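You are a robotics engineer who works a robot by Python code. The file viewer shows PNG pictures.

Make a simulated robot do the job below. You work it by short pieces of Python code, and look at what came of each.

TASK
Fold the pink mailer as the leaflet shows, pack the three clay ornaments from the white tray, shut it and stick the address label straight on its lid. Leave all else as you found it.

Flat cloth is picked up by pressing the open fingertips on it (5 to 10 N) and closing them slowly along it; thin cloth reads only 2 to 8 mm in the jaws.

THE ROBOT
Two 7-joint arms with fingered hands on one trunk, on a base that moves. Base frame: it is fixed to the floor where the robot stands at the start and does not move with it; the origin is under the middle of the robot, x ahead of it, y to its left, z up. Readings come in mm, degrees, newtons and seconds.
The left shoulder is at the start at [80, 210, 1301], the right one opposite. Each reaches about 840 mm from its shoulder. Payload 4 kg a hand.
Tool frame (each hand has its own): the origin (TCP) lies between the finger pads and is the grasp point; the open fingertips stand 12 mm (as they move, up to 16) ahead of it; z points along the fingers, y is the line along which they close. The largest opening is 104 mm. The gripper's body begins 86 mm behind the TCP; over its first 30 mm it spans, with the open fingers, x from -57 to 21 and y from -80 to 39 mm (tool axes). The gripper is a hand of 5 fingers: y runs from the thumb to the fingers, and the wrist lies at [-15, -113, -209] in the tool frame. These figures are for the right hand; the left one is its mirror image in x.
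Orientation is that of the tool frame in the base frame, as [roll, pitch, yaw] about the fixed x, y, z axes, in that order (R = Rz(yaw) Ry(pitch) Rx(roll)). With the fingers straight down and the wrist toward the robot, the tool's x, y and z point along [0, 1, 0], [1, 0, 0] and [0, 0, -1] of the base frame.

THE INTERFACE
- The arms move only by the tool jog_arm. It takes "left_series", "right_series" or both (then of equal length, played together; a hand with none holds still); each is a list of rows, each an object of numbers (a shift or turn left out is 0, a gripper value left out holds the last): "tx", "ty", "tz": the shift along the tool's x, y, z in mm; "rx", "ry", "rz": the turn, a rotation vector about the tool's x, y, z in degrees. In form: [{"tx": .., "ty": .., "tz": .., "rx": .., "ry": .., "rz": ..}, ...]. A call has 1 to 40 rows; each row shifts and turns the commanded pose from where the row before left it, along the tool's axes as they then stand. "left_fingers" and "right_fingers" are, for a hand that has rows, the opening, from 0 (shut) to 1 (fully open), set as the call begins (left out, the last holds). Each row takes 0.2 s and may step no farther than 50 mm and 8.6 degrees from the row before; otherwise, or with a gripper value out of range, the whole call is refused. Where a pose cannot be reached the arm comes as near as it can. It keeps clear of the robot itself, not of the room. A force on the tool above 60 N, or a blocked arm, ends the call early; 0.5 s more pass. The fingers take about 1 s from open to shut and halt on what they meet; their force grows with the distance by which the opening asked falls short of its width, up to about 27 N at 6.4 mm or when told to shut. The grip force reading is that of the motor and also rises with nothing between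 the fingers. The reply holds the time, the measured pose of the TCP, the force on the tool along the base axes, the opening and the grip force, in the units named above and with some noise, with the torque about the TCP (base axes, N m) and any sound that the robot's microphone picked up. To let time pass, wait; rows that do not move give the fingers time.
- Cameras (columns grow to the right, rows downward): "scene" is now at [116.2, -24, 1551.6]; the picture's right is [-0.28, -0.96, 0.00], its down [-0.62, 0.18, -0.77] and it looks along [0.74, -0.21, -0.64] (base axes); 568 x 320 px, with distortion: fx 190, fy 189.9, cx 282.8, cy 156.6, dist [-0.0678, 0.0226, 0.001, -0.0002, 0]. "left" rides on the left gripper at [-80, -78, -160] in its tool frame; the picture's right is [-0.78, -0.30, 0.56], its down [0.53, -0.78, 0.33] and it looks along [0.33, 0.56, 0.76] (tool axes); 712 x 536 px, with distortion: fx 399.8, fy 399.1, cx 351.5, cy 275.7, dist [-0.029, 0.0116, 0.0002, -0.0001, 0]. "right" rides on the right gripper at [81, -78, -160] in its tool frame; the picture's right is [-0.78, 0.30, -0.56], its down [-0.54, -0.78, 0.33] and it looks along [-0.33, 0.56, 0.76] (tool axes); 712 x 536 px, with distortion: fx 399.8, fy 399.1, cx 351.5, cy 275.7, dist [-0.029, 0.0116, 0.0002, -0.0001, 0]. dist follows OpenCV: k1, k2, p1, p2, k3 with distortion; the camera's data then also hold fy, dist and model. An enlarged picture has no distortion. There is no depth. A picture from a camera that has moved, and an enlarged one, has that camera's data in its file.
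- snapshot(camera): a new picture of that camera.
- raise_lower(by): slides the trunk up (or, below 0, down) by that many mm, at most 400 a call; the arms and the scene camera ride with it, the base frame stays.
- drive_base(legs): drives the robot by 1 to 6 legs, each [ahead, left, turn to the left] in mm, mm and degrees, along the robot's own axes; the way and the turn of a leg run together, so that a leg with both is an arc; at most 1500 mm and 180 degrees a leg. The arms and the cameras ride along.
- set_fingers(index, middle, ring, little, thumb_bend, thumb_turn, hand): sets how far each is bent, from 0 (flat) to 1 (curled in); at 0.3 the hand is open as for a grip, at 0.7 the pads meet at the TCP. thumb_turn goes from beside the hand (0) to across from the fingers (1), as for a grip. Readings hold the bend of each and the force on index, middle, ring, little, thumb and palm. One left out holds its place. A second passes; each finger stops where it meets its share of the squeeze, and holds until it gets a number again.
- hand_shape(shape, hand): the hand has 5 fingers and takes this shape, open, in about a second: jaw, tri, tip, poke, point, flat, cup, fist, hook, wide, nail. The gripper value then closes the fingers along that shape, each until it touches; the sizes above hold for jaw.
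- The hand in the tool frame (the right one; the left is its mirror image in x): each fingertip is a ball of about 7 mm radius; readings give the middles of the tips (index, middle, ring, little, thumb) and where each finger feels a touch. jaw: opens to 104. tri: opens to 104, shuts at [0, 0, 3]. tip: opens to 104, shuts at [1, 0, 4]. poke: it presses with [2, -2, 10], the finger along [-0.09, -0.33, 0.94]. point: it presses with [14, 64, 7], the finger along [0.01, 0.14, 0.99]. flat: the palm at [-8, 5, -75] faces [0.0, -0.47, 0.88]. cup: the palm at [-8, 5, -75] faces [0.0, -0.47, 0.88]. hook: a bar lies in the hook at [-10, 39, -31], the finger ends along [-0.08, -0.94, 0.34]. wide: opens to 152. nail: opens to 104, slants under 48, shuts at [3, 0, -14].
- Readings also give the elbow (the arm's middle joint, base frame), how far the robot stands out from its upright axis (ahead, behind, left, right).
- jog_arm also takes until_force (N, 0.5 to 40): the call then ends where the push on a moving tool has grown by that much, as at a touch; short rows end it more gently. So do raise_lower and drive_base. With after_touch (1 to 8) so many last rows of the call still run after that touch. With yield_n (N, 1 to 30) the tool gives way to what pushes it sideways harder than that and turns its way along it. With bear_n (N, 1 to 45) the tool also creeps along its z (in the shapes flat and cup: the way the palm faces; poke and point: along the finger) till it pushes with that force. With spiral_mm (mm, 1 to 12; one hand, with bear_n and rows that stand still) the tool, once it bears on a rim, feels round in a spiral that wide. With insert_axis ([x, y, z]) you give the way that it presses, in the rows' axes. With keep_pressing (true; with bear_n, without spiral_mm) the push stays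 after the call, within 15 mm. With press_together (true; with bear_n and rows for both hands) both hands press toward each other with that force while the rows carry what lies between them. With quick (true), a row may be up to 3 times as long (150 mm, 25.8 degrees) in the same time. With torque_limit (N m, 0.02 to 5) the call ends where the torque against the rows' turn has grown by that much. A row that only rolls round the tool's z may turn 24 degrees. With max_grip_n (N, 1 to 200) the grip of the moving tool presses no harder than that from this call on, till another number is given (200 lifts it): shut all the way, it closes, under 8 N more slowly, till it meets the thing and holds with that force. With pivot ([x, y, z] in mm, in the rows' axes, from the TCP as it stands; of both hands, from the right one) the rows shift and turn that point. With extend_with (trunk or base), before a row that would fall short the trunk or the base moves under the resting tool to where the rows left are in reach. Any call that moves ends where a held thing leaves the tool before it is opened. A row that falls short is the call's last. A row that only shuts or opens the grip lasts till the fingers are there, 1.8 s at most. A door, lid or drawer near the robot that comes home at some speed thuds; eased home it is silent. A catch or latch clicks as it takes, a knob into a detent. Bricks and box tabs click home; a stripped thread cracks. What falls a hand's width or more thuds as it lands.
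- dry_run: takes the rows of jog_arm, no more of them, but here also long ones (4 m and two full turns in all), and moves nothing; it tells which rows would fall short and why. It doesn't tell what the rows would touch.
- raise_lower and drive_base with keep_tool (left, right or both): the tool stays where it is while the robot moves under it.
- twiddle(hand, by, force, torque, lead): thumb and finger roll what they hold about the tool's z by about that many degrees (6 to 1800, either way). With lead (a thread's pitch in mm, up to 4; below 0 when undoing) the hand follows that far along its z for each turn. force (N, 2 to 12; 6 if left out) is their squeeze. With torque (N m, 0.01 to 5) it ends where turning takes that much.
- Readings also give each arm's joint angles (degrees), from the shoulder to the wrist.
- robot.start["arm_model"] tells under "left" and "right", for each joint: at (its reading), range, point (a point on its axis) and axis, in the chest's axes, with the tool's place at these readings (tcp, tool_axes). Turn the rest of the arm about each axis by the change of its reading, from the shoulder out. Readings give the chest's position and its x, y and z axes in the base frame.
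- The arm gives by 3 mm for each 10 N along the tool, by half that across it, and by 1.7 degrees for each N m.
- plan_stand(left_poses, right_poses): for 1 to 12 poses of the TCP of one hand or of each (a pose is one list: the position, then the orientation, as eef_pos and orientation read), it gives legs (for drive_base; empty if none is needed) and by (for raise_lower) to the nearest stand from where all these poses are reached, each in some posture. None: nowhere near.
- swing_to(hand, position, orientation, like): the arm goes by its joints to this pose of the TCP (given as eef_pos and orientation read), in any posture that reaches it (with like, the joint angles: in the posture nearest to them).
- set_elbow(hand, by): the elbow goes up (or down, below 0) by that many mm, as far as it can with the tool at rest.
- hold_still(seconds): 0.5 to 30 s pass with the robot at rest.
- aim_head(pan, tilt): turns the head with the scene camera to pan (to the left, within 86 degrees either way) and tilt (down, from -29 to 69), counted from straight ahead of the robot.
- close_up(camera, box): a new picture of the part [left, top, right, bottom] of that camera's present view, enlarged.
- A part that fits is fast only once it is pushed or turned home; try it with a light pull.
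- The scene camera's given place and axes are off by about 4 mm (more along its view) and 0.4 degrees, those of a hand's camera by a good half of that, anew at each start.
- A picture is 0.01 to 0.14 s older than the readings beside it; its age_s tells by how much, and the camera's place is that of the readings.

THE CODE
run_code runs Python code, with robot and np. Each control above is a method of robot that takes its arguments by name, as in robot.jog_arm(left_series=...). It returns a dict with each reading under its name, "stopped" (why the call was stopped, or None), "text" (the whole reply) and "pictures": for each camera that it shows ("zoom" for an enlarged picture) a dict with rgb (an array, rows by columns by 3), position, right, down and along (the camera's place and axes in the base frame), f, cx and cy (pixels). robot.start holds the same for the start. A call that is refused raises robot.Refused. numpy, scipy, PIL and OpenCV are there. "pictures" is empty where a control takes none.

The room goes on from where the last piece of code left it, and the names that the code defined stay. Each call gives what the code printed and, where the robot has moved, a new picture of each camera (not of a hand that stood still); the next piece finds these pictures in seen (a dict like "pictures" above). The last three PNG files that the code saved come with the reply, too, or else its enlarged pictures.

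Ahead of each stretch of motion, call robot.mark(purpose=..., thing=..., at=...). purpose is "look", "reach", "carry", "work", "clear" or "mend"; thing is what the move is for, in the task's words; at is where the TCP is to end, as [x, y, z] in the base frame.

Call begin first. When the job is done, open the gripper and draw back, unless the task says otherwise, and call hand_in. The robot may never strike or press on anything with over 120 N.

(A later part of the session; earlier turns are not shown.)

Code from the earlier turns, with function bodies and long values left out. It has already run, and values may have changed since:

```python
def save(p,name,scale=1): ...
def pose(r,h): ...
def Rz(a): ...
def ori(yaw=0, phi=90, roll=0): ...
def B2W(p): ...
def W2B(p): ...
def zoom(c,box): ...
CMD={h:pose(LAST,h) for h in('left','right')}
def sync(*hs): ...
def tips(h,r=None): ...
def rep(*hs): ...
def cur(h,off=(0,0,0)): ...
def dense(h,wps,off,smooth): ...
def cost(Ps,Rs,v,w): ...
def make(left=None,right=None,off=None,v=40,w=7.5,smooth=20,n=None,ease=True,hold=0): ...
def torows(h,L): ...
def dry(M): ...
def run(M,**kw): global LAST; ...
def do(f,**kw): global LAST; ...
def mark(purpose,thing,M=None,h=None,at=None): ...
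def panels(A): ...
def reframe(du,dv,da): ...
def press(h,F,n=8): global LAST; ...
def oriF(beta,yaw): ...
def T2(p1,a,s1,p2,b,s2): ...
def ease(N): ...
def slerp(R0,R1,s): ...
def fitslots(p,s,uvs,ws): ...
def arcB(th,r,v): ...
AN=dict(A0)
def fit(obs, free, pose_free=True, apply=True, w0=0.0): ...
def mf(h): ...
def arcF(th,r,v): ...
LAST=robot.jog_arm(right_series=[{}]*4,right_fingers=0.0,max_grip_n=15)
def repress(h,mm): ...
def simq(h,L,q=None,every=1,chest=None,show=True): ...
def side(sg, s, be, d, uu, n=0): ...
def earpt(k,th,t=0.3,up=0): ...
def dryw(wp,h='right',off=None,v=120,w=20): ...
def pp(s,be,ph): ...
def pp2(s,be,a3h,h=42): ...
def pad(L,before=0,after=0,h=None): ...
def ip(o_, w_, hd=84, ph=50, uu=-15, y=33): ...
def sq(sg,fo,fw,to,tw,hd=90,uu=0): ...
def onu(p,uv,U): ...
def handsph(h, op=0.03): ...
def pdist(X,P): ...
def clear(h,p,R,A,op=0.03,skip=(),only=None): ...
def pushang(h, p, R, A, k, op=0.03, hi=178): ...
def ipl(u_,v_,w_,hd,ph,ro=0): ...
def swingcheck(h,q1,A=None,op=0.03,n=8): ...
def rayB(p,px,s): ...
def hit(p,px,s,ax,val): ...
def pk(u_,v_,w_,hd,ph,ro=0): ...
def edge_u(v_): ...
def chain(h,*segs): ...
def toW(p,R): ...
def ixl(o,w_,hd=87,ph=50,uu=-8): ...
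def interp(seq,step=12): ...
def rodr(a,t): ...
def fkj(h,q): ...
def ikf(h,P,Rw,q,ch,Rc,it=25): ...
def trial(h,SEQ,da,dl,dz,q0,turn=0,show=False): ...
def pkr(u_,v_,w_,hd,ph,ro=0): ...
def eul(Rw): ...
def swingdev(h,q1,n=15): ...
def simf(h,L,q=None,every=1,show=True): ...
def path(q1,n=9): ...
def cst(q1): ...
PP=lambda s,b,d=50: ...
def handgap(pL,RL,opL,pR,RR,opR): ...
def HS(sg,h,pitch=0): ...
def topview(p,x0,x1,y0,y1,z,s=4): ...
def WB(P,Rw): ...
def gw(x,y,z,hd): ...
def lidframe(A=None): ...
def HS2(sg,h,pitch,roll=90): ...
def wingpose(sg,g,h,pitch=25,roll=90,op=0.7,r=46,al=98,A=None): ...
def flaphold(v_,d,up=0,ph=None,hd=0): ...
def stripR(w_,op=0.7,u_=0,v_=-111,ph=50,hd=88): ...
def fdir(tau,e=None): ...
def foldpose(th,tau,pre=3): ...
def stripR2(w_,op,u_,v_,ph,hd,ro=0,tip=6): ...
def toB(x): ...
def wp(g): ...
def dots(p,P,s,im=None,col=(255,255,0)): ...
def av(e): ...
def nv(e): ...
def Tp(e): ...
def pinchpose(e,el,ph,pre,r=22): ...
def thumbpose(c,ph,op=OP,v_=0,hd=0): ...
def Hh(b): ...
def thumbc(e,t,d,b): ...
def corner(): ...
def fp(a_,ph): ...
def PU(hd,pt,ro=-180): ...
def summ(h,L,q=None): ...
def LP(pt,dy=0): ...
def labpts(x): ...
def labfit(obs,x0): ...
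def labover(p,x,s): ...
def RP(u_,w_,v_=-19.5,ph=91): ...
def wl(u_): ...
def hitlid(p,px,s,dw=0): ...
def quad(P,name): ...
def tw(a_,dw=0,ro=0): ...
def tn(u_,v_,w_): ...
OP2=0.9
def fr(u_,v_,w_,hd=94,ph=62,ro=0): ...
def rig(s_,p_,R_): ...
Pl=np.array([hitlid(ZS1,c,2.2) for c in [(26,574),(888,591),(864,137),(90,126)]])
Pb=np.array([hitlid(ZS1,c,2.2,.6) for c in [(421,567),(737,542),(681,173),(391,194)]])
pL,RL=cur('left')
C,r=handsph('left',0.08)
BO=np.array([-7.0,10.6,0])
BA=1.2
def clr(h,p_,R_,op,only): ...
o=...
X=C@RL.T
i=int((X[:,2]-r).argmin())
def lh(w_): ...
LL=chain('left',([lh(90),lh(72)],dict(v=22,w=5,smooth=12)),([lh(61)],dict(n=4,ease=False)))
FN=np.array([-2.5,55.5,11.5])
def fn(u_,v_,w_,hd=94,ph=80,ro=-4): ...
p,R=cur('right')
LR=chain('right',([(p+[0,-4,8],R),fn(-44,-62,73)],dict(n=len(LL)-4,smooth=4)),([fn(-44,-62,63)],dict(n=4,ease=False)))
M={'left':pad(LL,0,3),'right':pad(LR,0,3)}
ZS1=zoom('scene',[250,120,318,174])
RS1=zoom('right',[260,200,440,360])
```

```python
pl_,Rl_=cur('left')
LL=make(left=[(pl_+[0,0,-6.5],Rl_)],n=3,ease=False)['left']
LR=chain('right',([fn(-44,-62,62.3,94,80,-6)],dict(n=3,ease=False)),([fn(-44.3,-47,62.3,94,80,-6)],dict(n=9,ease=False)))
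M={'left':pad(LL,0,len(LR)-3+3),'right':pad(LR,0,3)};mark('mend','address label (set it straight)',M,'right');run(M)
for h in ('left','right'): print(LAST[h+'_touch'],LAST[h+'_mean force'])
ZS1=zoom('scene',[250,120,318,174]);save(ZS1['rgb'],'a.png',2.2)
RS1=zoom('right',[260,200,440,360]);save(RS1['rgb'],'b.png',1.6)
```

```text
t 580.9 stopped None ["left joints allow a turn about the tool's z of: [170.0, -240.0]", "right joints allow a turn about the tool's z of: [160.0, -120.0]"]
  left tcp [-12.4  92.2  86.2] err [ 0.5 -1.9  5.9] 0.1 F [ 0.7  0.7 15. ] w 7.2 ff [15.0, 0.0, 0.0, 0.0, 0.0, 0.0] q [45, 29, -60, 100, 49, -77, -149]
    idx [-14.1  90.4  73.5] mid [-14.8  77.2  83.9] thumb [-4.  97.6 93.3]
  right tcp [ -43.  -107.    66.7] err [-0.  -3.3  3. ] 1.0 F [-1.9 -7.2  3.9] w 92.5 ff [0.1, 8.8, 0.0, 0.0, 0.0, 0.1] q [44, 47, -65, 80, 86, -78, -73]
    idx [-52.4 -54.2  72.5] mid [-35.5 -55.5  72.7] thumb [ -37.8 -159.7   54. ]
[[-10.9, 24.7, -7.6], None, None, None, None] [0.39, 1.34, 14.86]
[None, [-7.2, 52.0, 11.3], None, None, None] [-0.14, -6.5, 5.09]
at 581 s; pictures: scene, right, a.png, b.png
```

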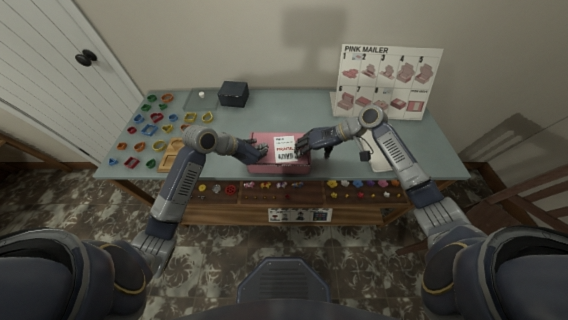

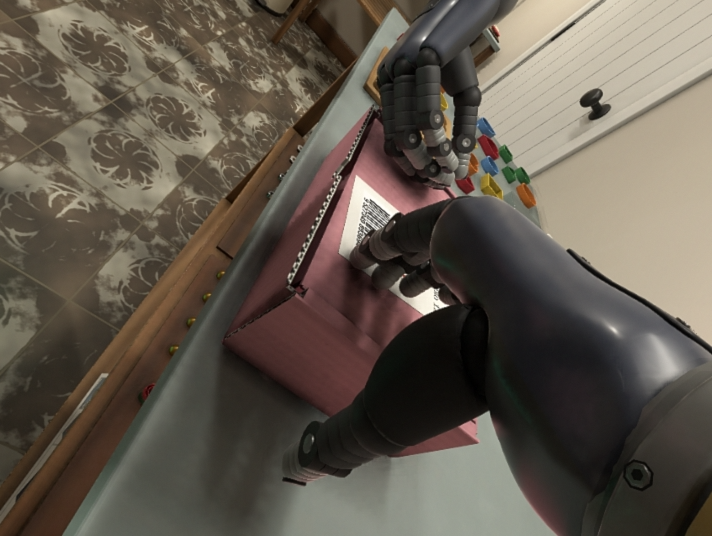

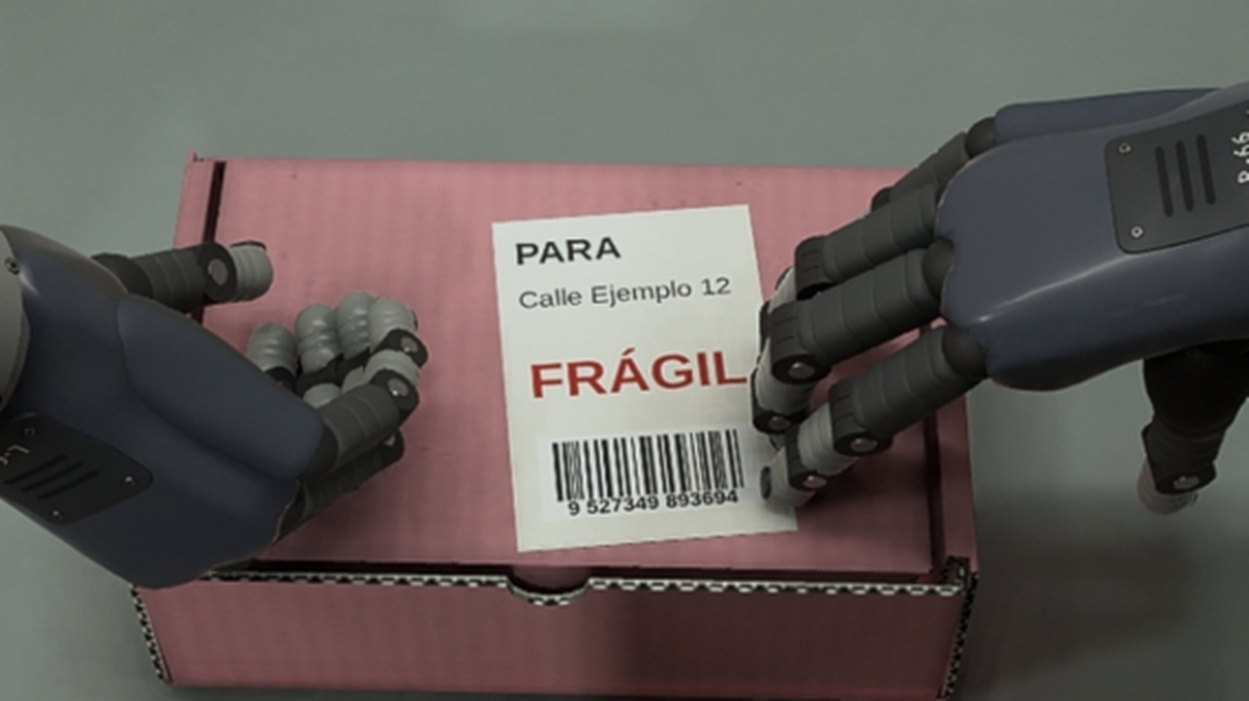

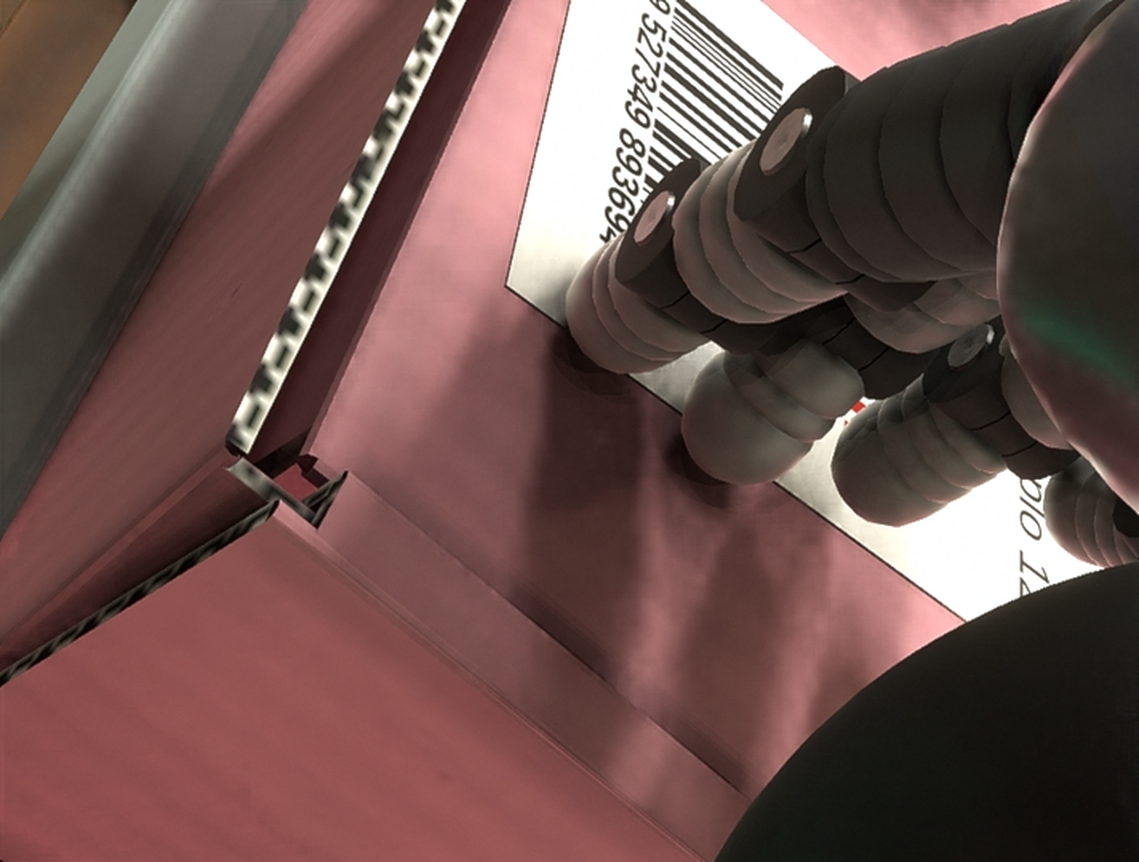

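```python
LR=chain('right',([fn(-44.5,-39.5,61.3,94,80,-6)],dict(n=6,ease=False)))
M={'right':pad(LR,0,4)};mark('mend','address label (set it straight)',M,'right');run(M);rep('left')
for h in ('left','right'): print(LAST[h+'_touch'],LAST[h+'_mean force'])
ZS1=zoom('scene',[250,120,318,174]);save(ZS1['rgb'],'a.png',2.2)
RS1=zoom('right',[260,200,440,360]);save(RS1['rgb'],'b.png',1.6)
```

```text
t 583.0 stopped None ["right joints allow a turn about the tool's z of: [160.0, -120.0]"]
  right tcp [-44.5 -95.8  66.5] err [-1.3  0.4  3.8] 0.9 F [-0.2 -0.5  5.1] w 93.8 ff [0.5, 4.7, 0.0, 0.0, 0.0, 0.0] q [43, 47, -65, 80, 85, -78, -72]
    idx [-53.5 -42.2  72.1] mid [-37.8 -41.7  74.3] thumb [ -39.1 -148.5   53.8]
t 583.0 stopped None ["right joints allow a turn about the tool's z of: [160.0, -120.0]"]
  left tcp [-12.9  92.5  86.9] err [ 0.  -1.6  6.6] 0.3 F [ 0.9 -0.2 16.7] w 7.2 ff [16.9, 0.0, 0.0, 0.1, 0.0, 0.0] q [45, 29, -60, 100, 49, -77, -149]
    idx [-15.5  90.4  72.9] mid [-15.2  77.5  84.7] thumb [-4.5 97.9 94. ]
[[-11.3, 24.6, -7.2], None, None, None, None] [1.07, 0.76, 17.06]
[[5.3, 53.5, 10.2], [-6.4, 55.8, 11.6], None, None, None] [-0.37, -0.56, 4.85]
at 583 s; pictures: scene, right, a.png, b.png
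```

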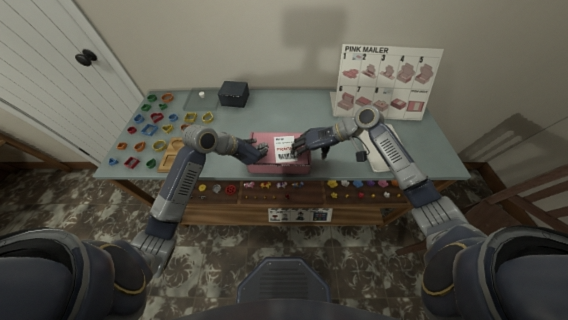

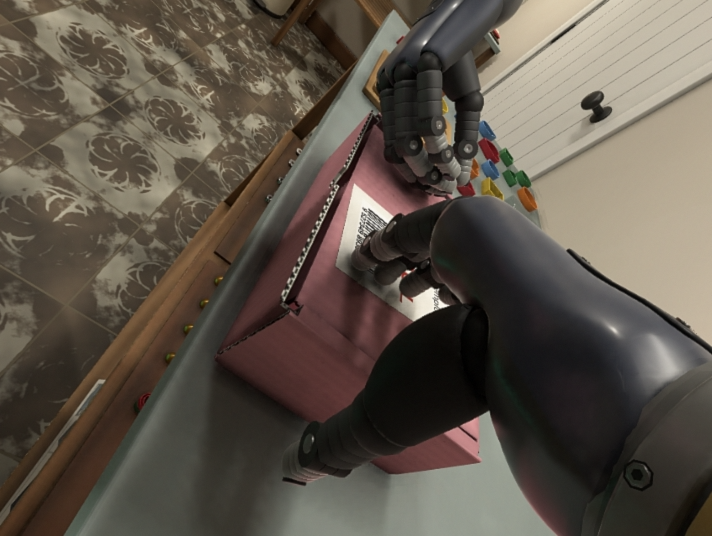

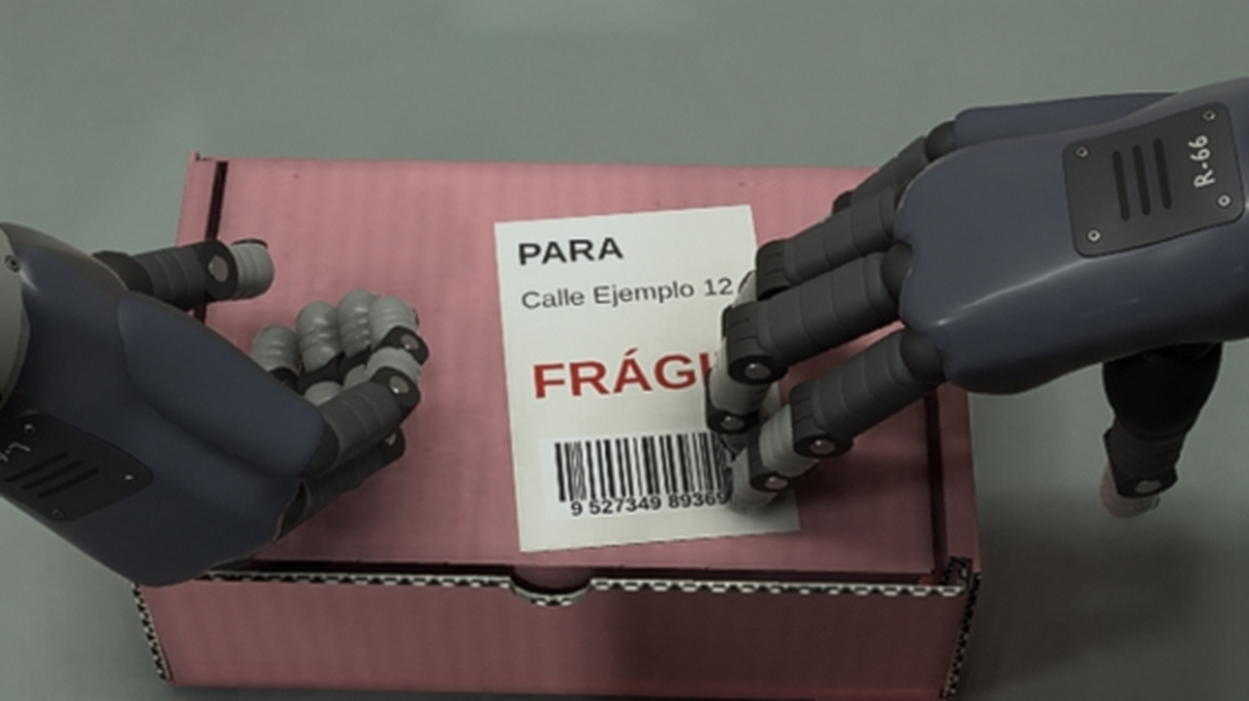

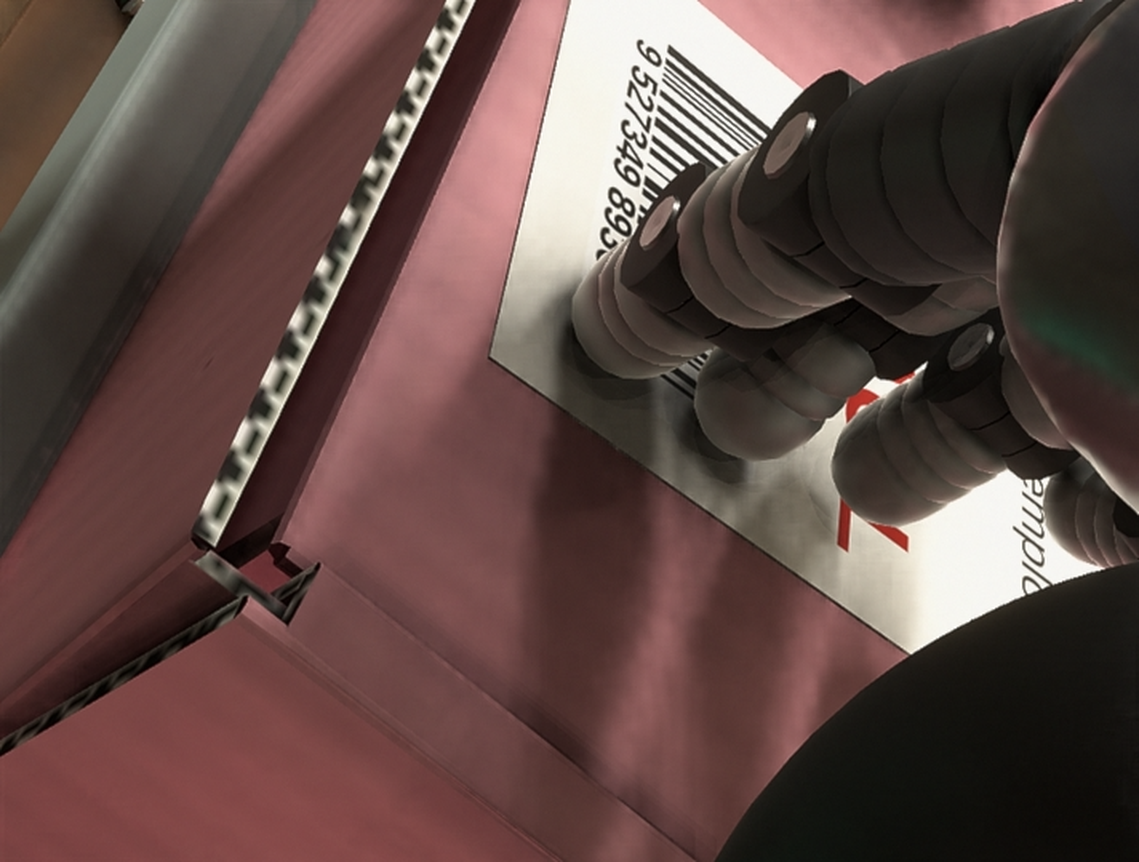

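```python
LCn=np.array([-12.5,-12.3,0]);LA=7.7
def sm(t_,dw,s_=0):
    q_=LCn+Rz(LA)@[t_,s_,0];return (np.array([q_[0],q_[1],wl(q_[0]+7)+8.6+dw]),ori(90+LA,90.4))
pLm=W2B(pose(LAST,'left')[0])
for op in (0.3,0.36,0.42):
    print(op,[handgap(pLm,RL,0.08,*sm(t_,0),op) for t_ in (-42,-20,0,20,42)])
print(summ('right',make(right=[sm(-42,10),sm(42,0)])['right'])[1])
```

```text
0.3 [(11, (26, 12)), (10, (26, 4)), (11, (24, 4)), (20, (24, 4)), (35, (16, 4))]
0.36 [(9, (26, 12)), (8, (26, 4)), (10, (24, 4)), (18, (24, 4)), (34, (16, 4))]
0.42 [(7, (27, 12)), (6, (26, 4)), (8, (24, 4)), (17, (24, 4)), (33, (16, 4))]
n 6 q [11, 66, -62, 48, 88, -78, -68] j6 -78..-77 step 10 marg 36 e 0.0 elbow [-184. -291.  262.] minw 190
at 583 s; pictures: none, as the robot has not moved
```

```python
p,R=cur('right')
L0=make(right=[(p+[0,0,14],R)],n=2,ease=False)['right'];mark('work','address label (smooth it down)',{'right':[(B2W(sm(-42,0,-2)[0]),None)]});run({'right':L0})
L=make(right=[(np.array([-46,-80,88.]),ori(95,87)),sm(-42,12,-12),sm(-42,0.5,-2)],v=14,w=5,smooth=6)['right']
print([min(v[0] for v in clr('right',*toB(x),0.33,['lid','sr','s1r','f']).values()) for x in L],[handgap(pLm,RL,0.08,*toB(x),0.33)[0] for x in L])
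run({'right':pad(L,1,0,'right')},right_fingers=0.33)
L=pad(make(right=[sm(42,0,-2)],v=9,w=5,smooth=0)['right'],3,1,'right')
mark('work','address label (smooth it down)',{'right':L});run({'right':L},bear_n=8);rep('left')
ZS1=zoom('scene',[250,120,318,174]);save(ZS1['rgb'],'a.png',2.2)
```

```text
t 584.6 stopped None ["right joints allow a turn about the tool's z of: [150.0, -130.0]"]
  right tcp [-43.4 -96.   76. ] err [-0.2  0.2 -0.7] 0.5 F [-0.3 -0.4 -0.1] w 94.2 ff [0.0, 0.0, 0.0, 0.1, 0.0, 0.0] q [42, 48, -65, 81, 85, -78, -70]
    idx [-54.  -42.1  80.5] mid [-36.5 -41.9  83.3] thumb [ -38.2 -148.9   63.7]
[5.1, 3.0, 3.9, 9.7, 10.2, 9.7, 2.8, -1.1] [89, 79, 66, 52, 39, 27, 16, 12]
t 587.9 stopped None ["right joints allow a turn about the tool's z of: [210.0, -120.0]"]
  right tcp [-54.2 -20.2  77.7] err [-0.4 -0.3  0.7] 0.6 F [ 0.  -1.2  3.1] w 35.2 ff [0.1, 0.6, 0.0, 0.1, 2.1, 0.0] q [25, 57, -67, 76, 81, -78, -54]
    idx [-63.6   3.   73.5] mid [-46.6   5.1  74. ] thumb [-51.1 -45.4  74.4]
t 591.4 stopped None ["right joints allow a turn about the tool's z of: [190.0, -30.0]"]
  right tcp [29.5 -6.7 81. ] err [0. 0. 0.] 0.0 F [-1.8 -0.4  7.3] w 36.1 ff [0.0, 3.3, 0.0, 0.1, 4.3, 0.0] q [12, 65, -60, 50, 86, -78, -68]
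    idx [20.  16.5 76.8] mid [36.7 19.  77.2] thumb [ 33.7 -31.   77.6]
t 591.4 stopped None ["right joints allow a turn about the tool's z of: [190.0, -30.0]"]
  left tcp [-13.2  93.5  87.9] err [-0.2 -0.6  7.6] 0.3 F [ 0.4 -0.2 15.9] w 6.8 ff [15.5, 0.1, 0.1, 0.0, 0.0, 0.0] q [45, 29, -60, 100, 49, -77, -149]
    idx [-14.6  91.2  74.6] mid [-15.5  78.5  85.7] thumb [-4.8 99.  95. ]
at 591 s; pictures: scene, right, a.png
```

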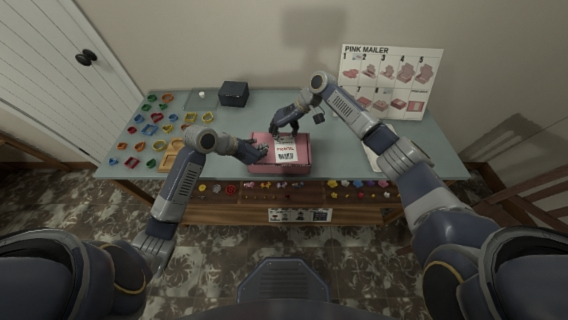

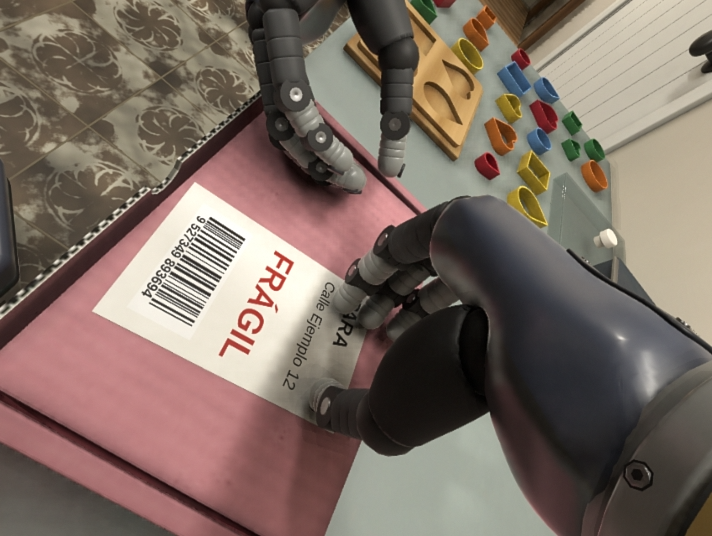

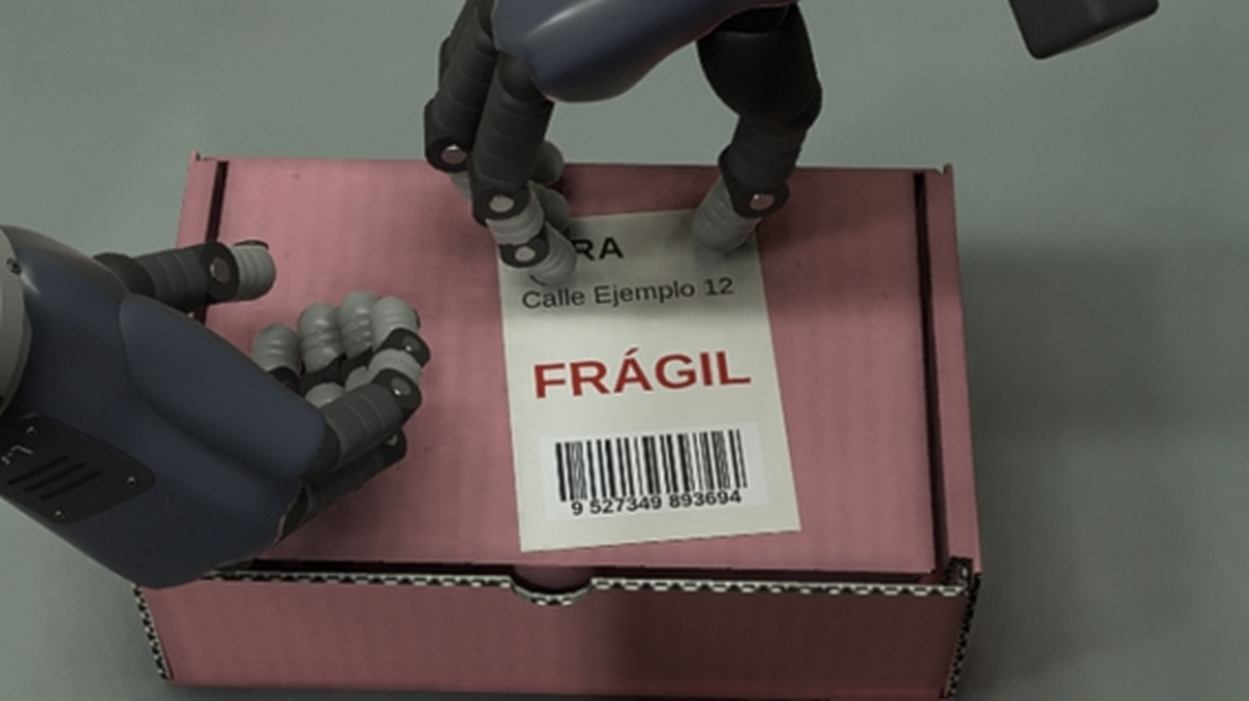

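```python
L=pad(make(right=[sm(-44,0,0)],v=9,w=5,smooth=0)['right'],3,1,'right')
mark('work','address label (smooth it down)',{'right':L});run({'right':L},bear_n=8,right_fingers=0.06);rep('left')
ZS1=zoom('scene',[250,120,318,174]);save(ZS1['rgb'],'a.png',2.2)
```

```text
t 592.4 stopped stopped in row 3 (right hand): the held thing left the tool; the commanded pose is now the measured one ["right joints allow a turn about the tool's z of: [190.0, -30.0]", 'stopped in row 3 (right hand): the held thing left the tool; the commanded pose is now the measured one']
  right tcp [30.1 -7.8 77.7] err [0. 0. 0.] 0.0 F [ 0.2 -0.6  0.8] w 13.7 ff [0.1, 0.0, 0.1, 0.1, 0.0, 0.0] q [12, 65, -60, 49, 86, -78, -68]
    idx [23.5  1.9 76.5] mid [39.5  1.3 77.6] thumb [28.4 -2.7 81.8]
t 592.4 stopped stopped in row 3 (right hand): the held thing left the tool; the commanded pose is now the measured one ["right joints allow a turn about the tool's z of: [190.0, -30.0]", 'stopped in row 3 (right hand): the held thing left the tool; the commanded pose is now the measured one']
  left tcp [-11.9  95.   90.5] err [ 1.1  0.8 10.2] 0.4 F [0.2 1.7 8.5] w 7.1 ff [8.6, 0.0, 0.1, 0.0, 0.0, 0.0] q [45, 29, -60, 101, 49, -78, -149]
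    idx [-13.9  92.2  74. ] mid [-14.2  79.9  88.3] thumb [ -3.5 100.4  97.6]
at 592 s; pictures: scene, right, left, a.png
```

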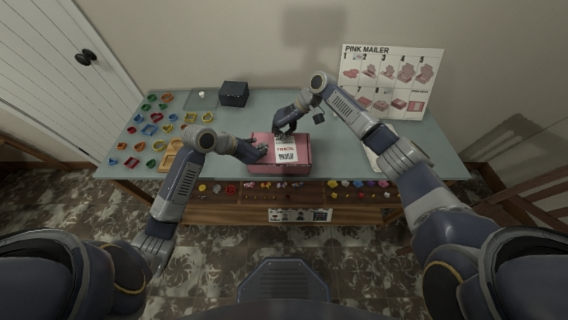

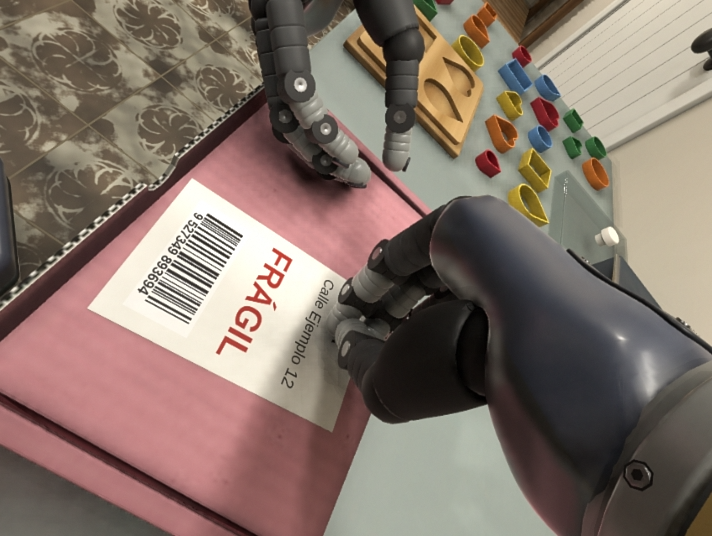

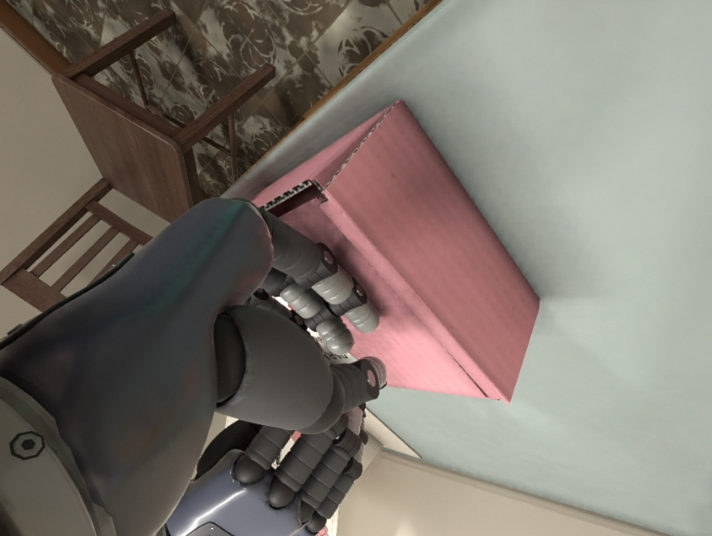

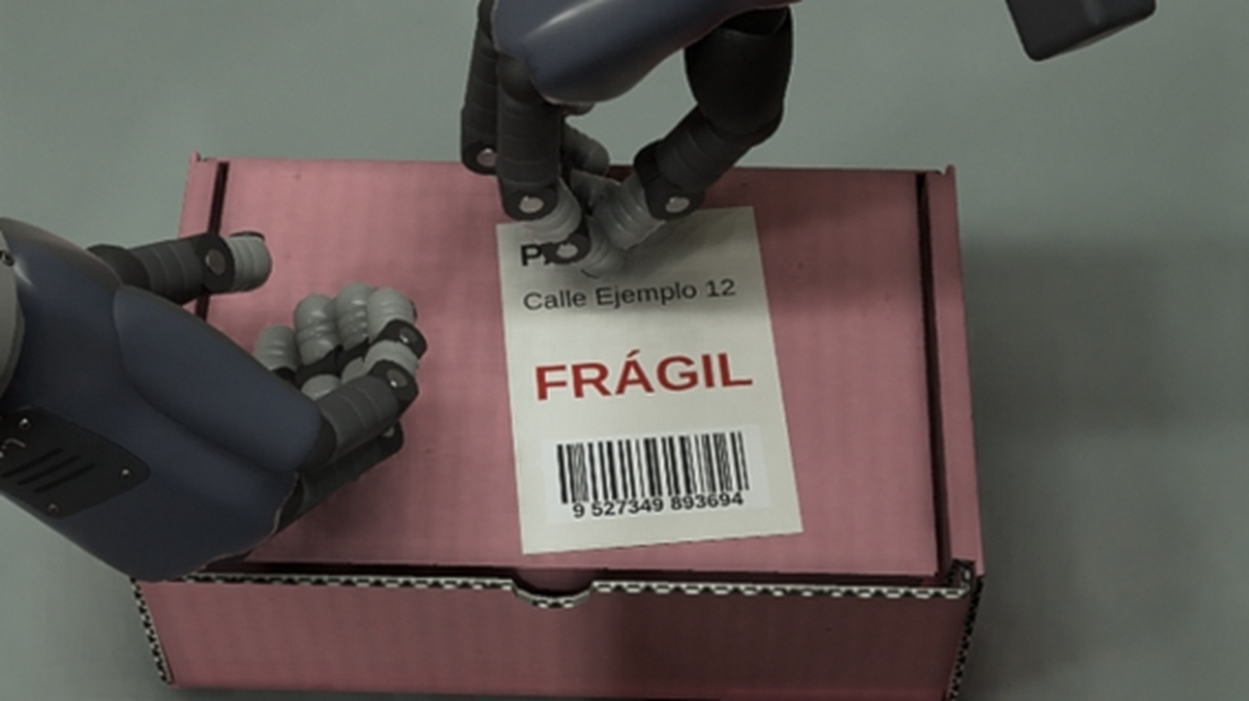

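```python
sync('left');CMD['left']=(CMD['left'][0]+[0,0,-3],CMD['left'][1])
L=pad(make(right=[sm(-42,-3,-6)],v=9,w=5,smooth=0)['right'],3,1,'right')
mark('work','address label (smooth it down)',{'right':L});run({'right':L},bear_n=8);rep('left')
ZS1=zoom('scene',[250,120,318,174]);save(ZS1['rgb'],'a.png',2.2)
```

```text
t 595.7 stopped None ["right joints allow a turn about the tool's z of: [130.0, -120.0]"]
  right tcp [-52.8 -22.1  79.1] err [0. 0. 0.] 0.0 F [3.6 1.1 9.5] w 5.5 ff [0.1, 4.0, 0.0, 0.1, 5.2, 0.0] q [25, 55, -64, 77, 79, -80, -55]
    idx [-60.3 -13.1  74.7] mid [-43.4 -10.4  75.9] thumb [-51.7 -32.1  75.9]
t 595.7 stopped None ["right joints allow a turn about the tool's z of: [130.0, -120.0]"]
  left tcp [-12.   93.7  88. ] err [-0.2 -1.3  0.5] 0.2 F [-0.3  1.3  4. ] w 7.7 ff [3.6, 0.0, 0.0, 0.0, 0.0, 0.0] q [45, 29, -60, 101, 49, -78, -149]
    idx [-13.7  91.3  75.5] mid [-14.4  78.7  85.8] thumb [-3.7 99.1 95.1]
at 596 s; pictures: scene, right, a.png
```

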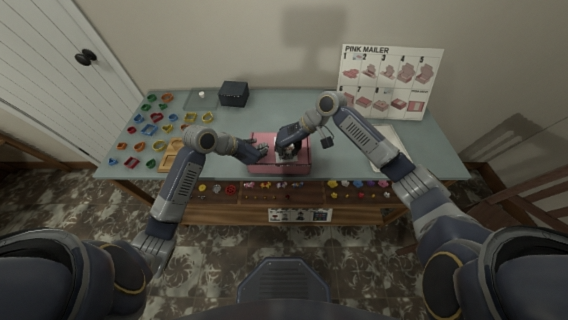

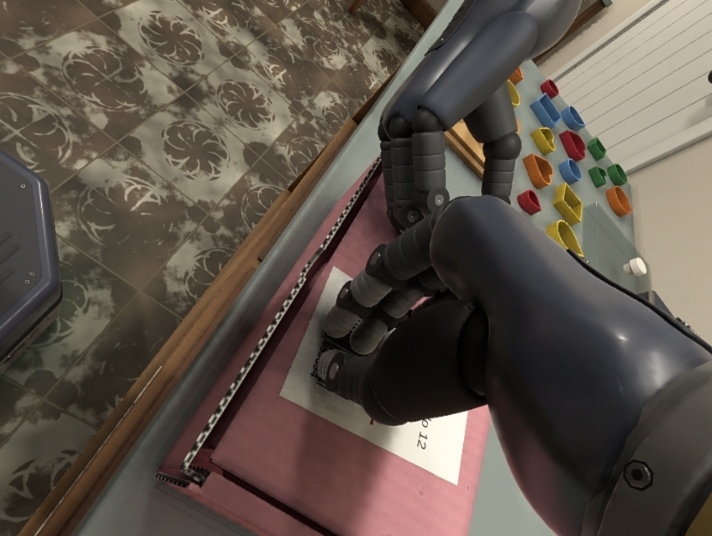

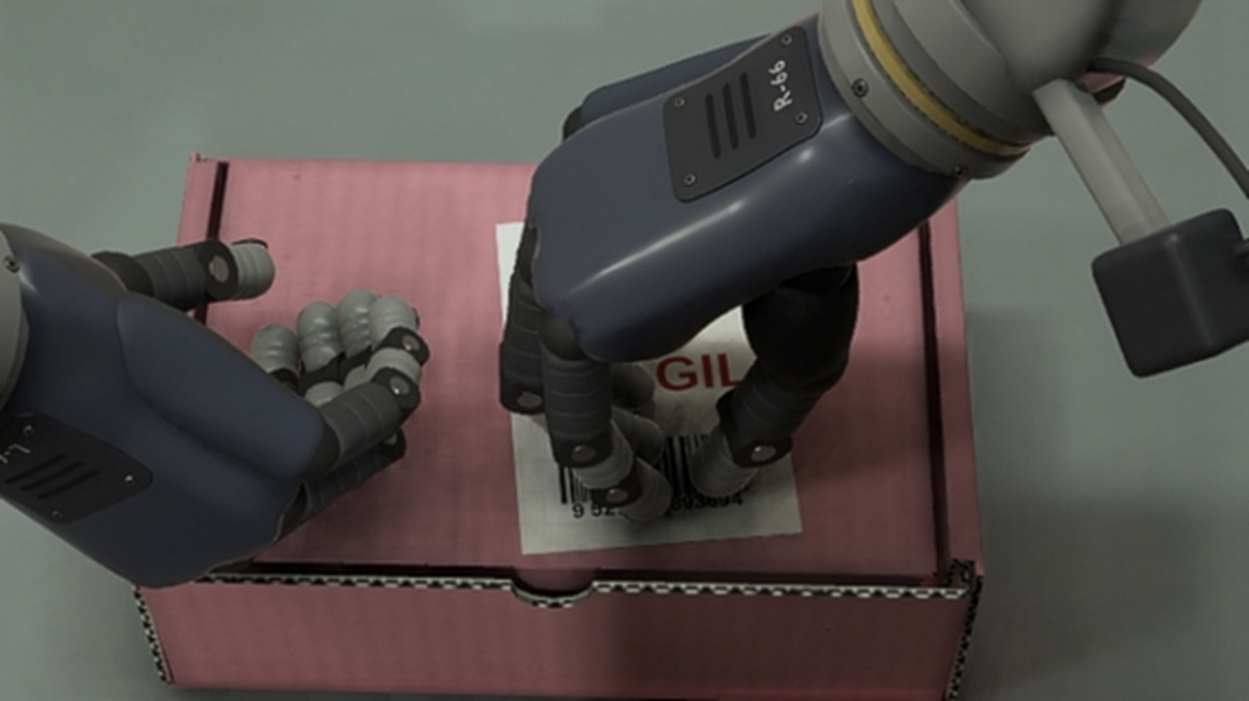

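```python
pl_,Rl_=cur('left');pr_,Rr_=cur('right')
M=make(left=[(pl_+[0,0,10],Rl_),(pl_+[-5,25,80],Rl_)],right=[(pr_+[1,0,10],Rr_),(pr_+[-5,-30,70],ori(90,84))],v=18,w=6,smooth=6)
keep=dict(CMD);q1=summ('left',M['left']);q2=summ('right',M['right']);CMD['left']=M['left'][-1];CMD['right']=M['right'][-1]
M2=make(left=[(np.array([-70,230,215.]),PU(-15,30,110))],right=[(np.array([-100,-240,200.]),ori(62,66))],v=26,w=7,smooth=10);CMD.update(keep)
print(q1[1],q2[1]);print(summ('left',M2['left'],q1[0])[1],summ('right',M2['right'],q2[0])[1])
print([min(v[0] for v in clr('left',*toB(x),1,['lid','s1l']).values()) for x in M2['left']],[min(v[0] for v in clr('right',*toB(x),1,['lid','s1r']).values()) for x in M2['right']])
mark('clear','mailer',M2,'right');run(M);run(M2,left_fingers=1,right_fingers=1)
ZF1=zoom('scene',[238,118,326,180]);save(ZF1['rgb'],'a.png',2.2)
sc=robot.snapshot(camera='scene')['pictures']['scene'];save(sc['rgb'],'s.png',2.2)
save(robot.start['pictures']['scene']['rgb'],'s0.png',2.2)
```

```text
n 6 q [44, 40, -53, 105, 58, -87, -142] j6 -87..-77 step 2 marg 23 e 0.2 elbow [-355.  331.  154.] minw 128 n 6 q [32, 56, -59, 86, 83, -84, -46] j6 -83..-80 step 2 marg 31 e 0.3 elbow [-245. -368.  216.] minw 216
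n 9 q [60, 38, -37, 106, 81, -100, -129] j6 -100..-87 step 2 marg 14 e 0.2 elbow [-398.  346.  146.] minw 146 n 9 q [73, 39, -48, 106, 90, -91, -47] j6 -91..-83 step 5 marg 23 e 0.2 elbow [-403. -405.  149.] minw 148
[49.1, 55.3, 63.8, 74.0, 85.0, 97.0, 109.9, 121.6, 127.2] [66.2, 79.5, 96.5, 104.7, 112.7, 125.1, 140.8, 156.7, 164.8]
t 597.4 stopped None ["left joints allow a turn about the tool's z of: [170.0, -300.0]", "right joints allow a turn about the tool's z of: [200.0, -130.0]"]
  left tcp [-17.3 117.5 166. ] err [-0.4 -2.5 -1.5] 0.2 F [ 0.3  0.4 -0.6] w 6.7 ff [0.0, 0.0, 0.0, 0.0, 0.0, 0.1] q [44, 39, -53, 106, 58, -88, -142]
    idx [-19.8 115.5 152.2] mid [-19.6 102.4 163.8] thumb [ -8.9 122.9 173.1]
  right tcp [-57.8 -53.6 143.6] err [-0.  -1.5 -5.5] 0.8 F [-0.  -0.3 -0.4] w 6.3 ff [0.0, 0.0, 0.0, 0.1, 0.0, 0.1] q [32, 55, -58, 86, 82, -85, -47]
    idx [-64.3 -43.3 140.4] mid [-47.  -42.9 141.2] thumb [-59.  -64.1 139. ]
t 600.2 stopped None ["left joints allow a turn about the tool's z of: [180.0, -230.0]", "right joints allow a turn about the tool's z of: [110.0, -150.0]"]
  left tcp [-69.5 227.1 215.7] err [ 0.5 -2.9  0.7] 0.2 F [ 0.1 -0.   1. ] w 103.8 ff [0.0, 0.0, 0.0, 0.0, 0.0, 0.0] q [59, 38, -36, 106, 81, -101, -128]
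    idx [-93.3 178.5 190.7] mid [-86.2 170.3 205. ] thumb [-43.2 278.4 232.4]
  right tcp [-100.5 -243.3  196.9] err [-0.5 -3.3 -3.1] 0.5 F [ 0.5 -0.5  0.2] w 96.1 ff [0.0, 0.0, 0.0, 0.0, 0.0, 0.0] q [73, 39, -48, 105, 90, -92, -47]
    idx [ -80.9 -192.4  217.6] mid [ -64.2 -199.2  216.6] thumb [-126.5 -291.   171.7]
at 602 s; pictures: scene, right, left, a.png, s.png, s0.png
```

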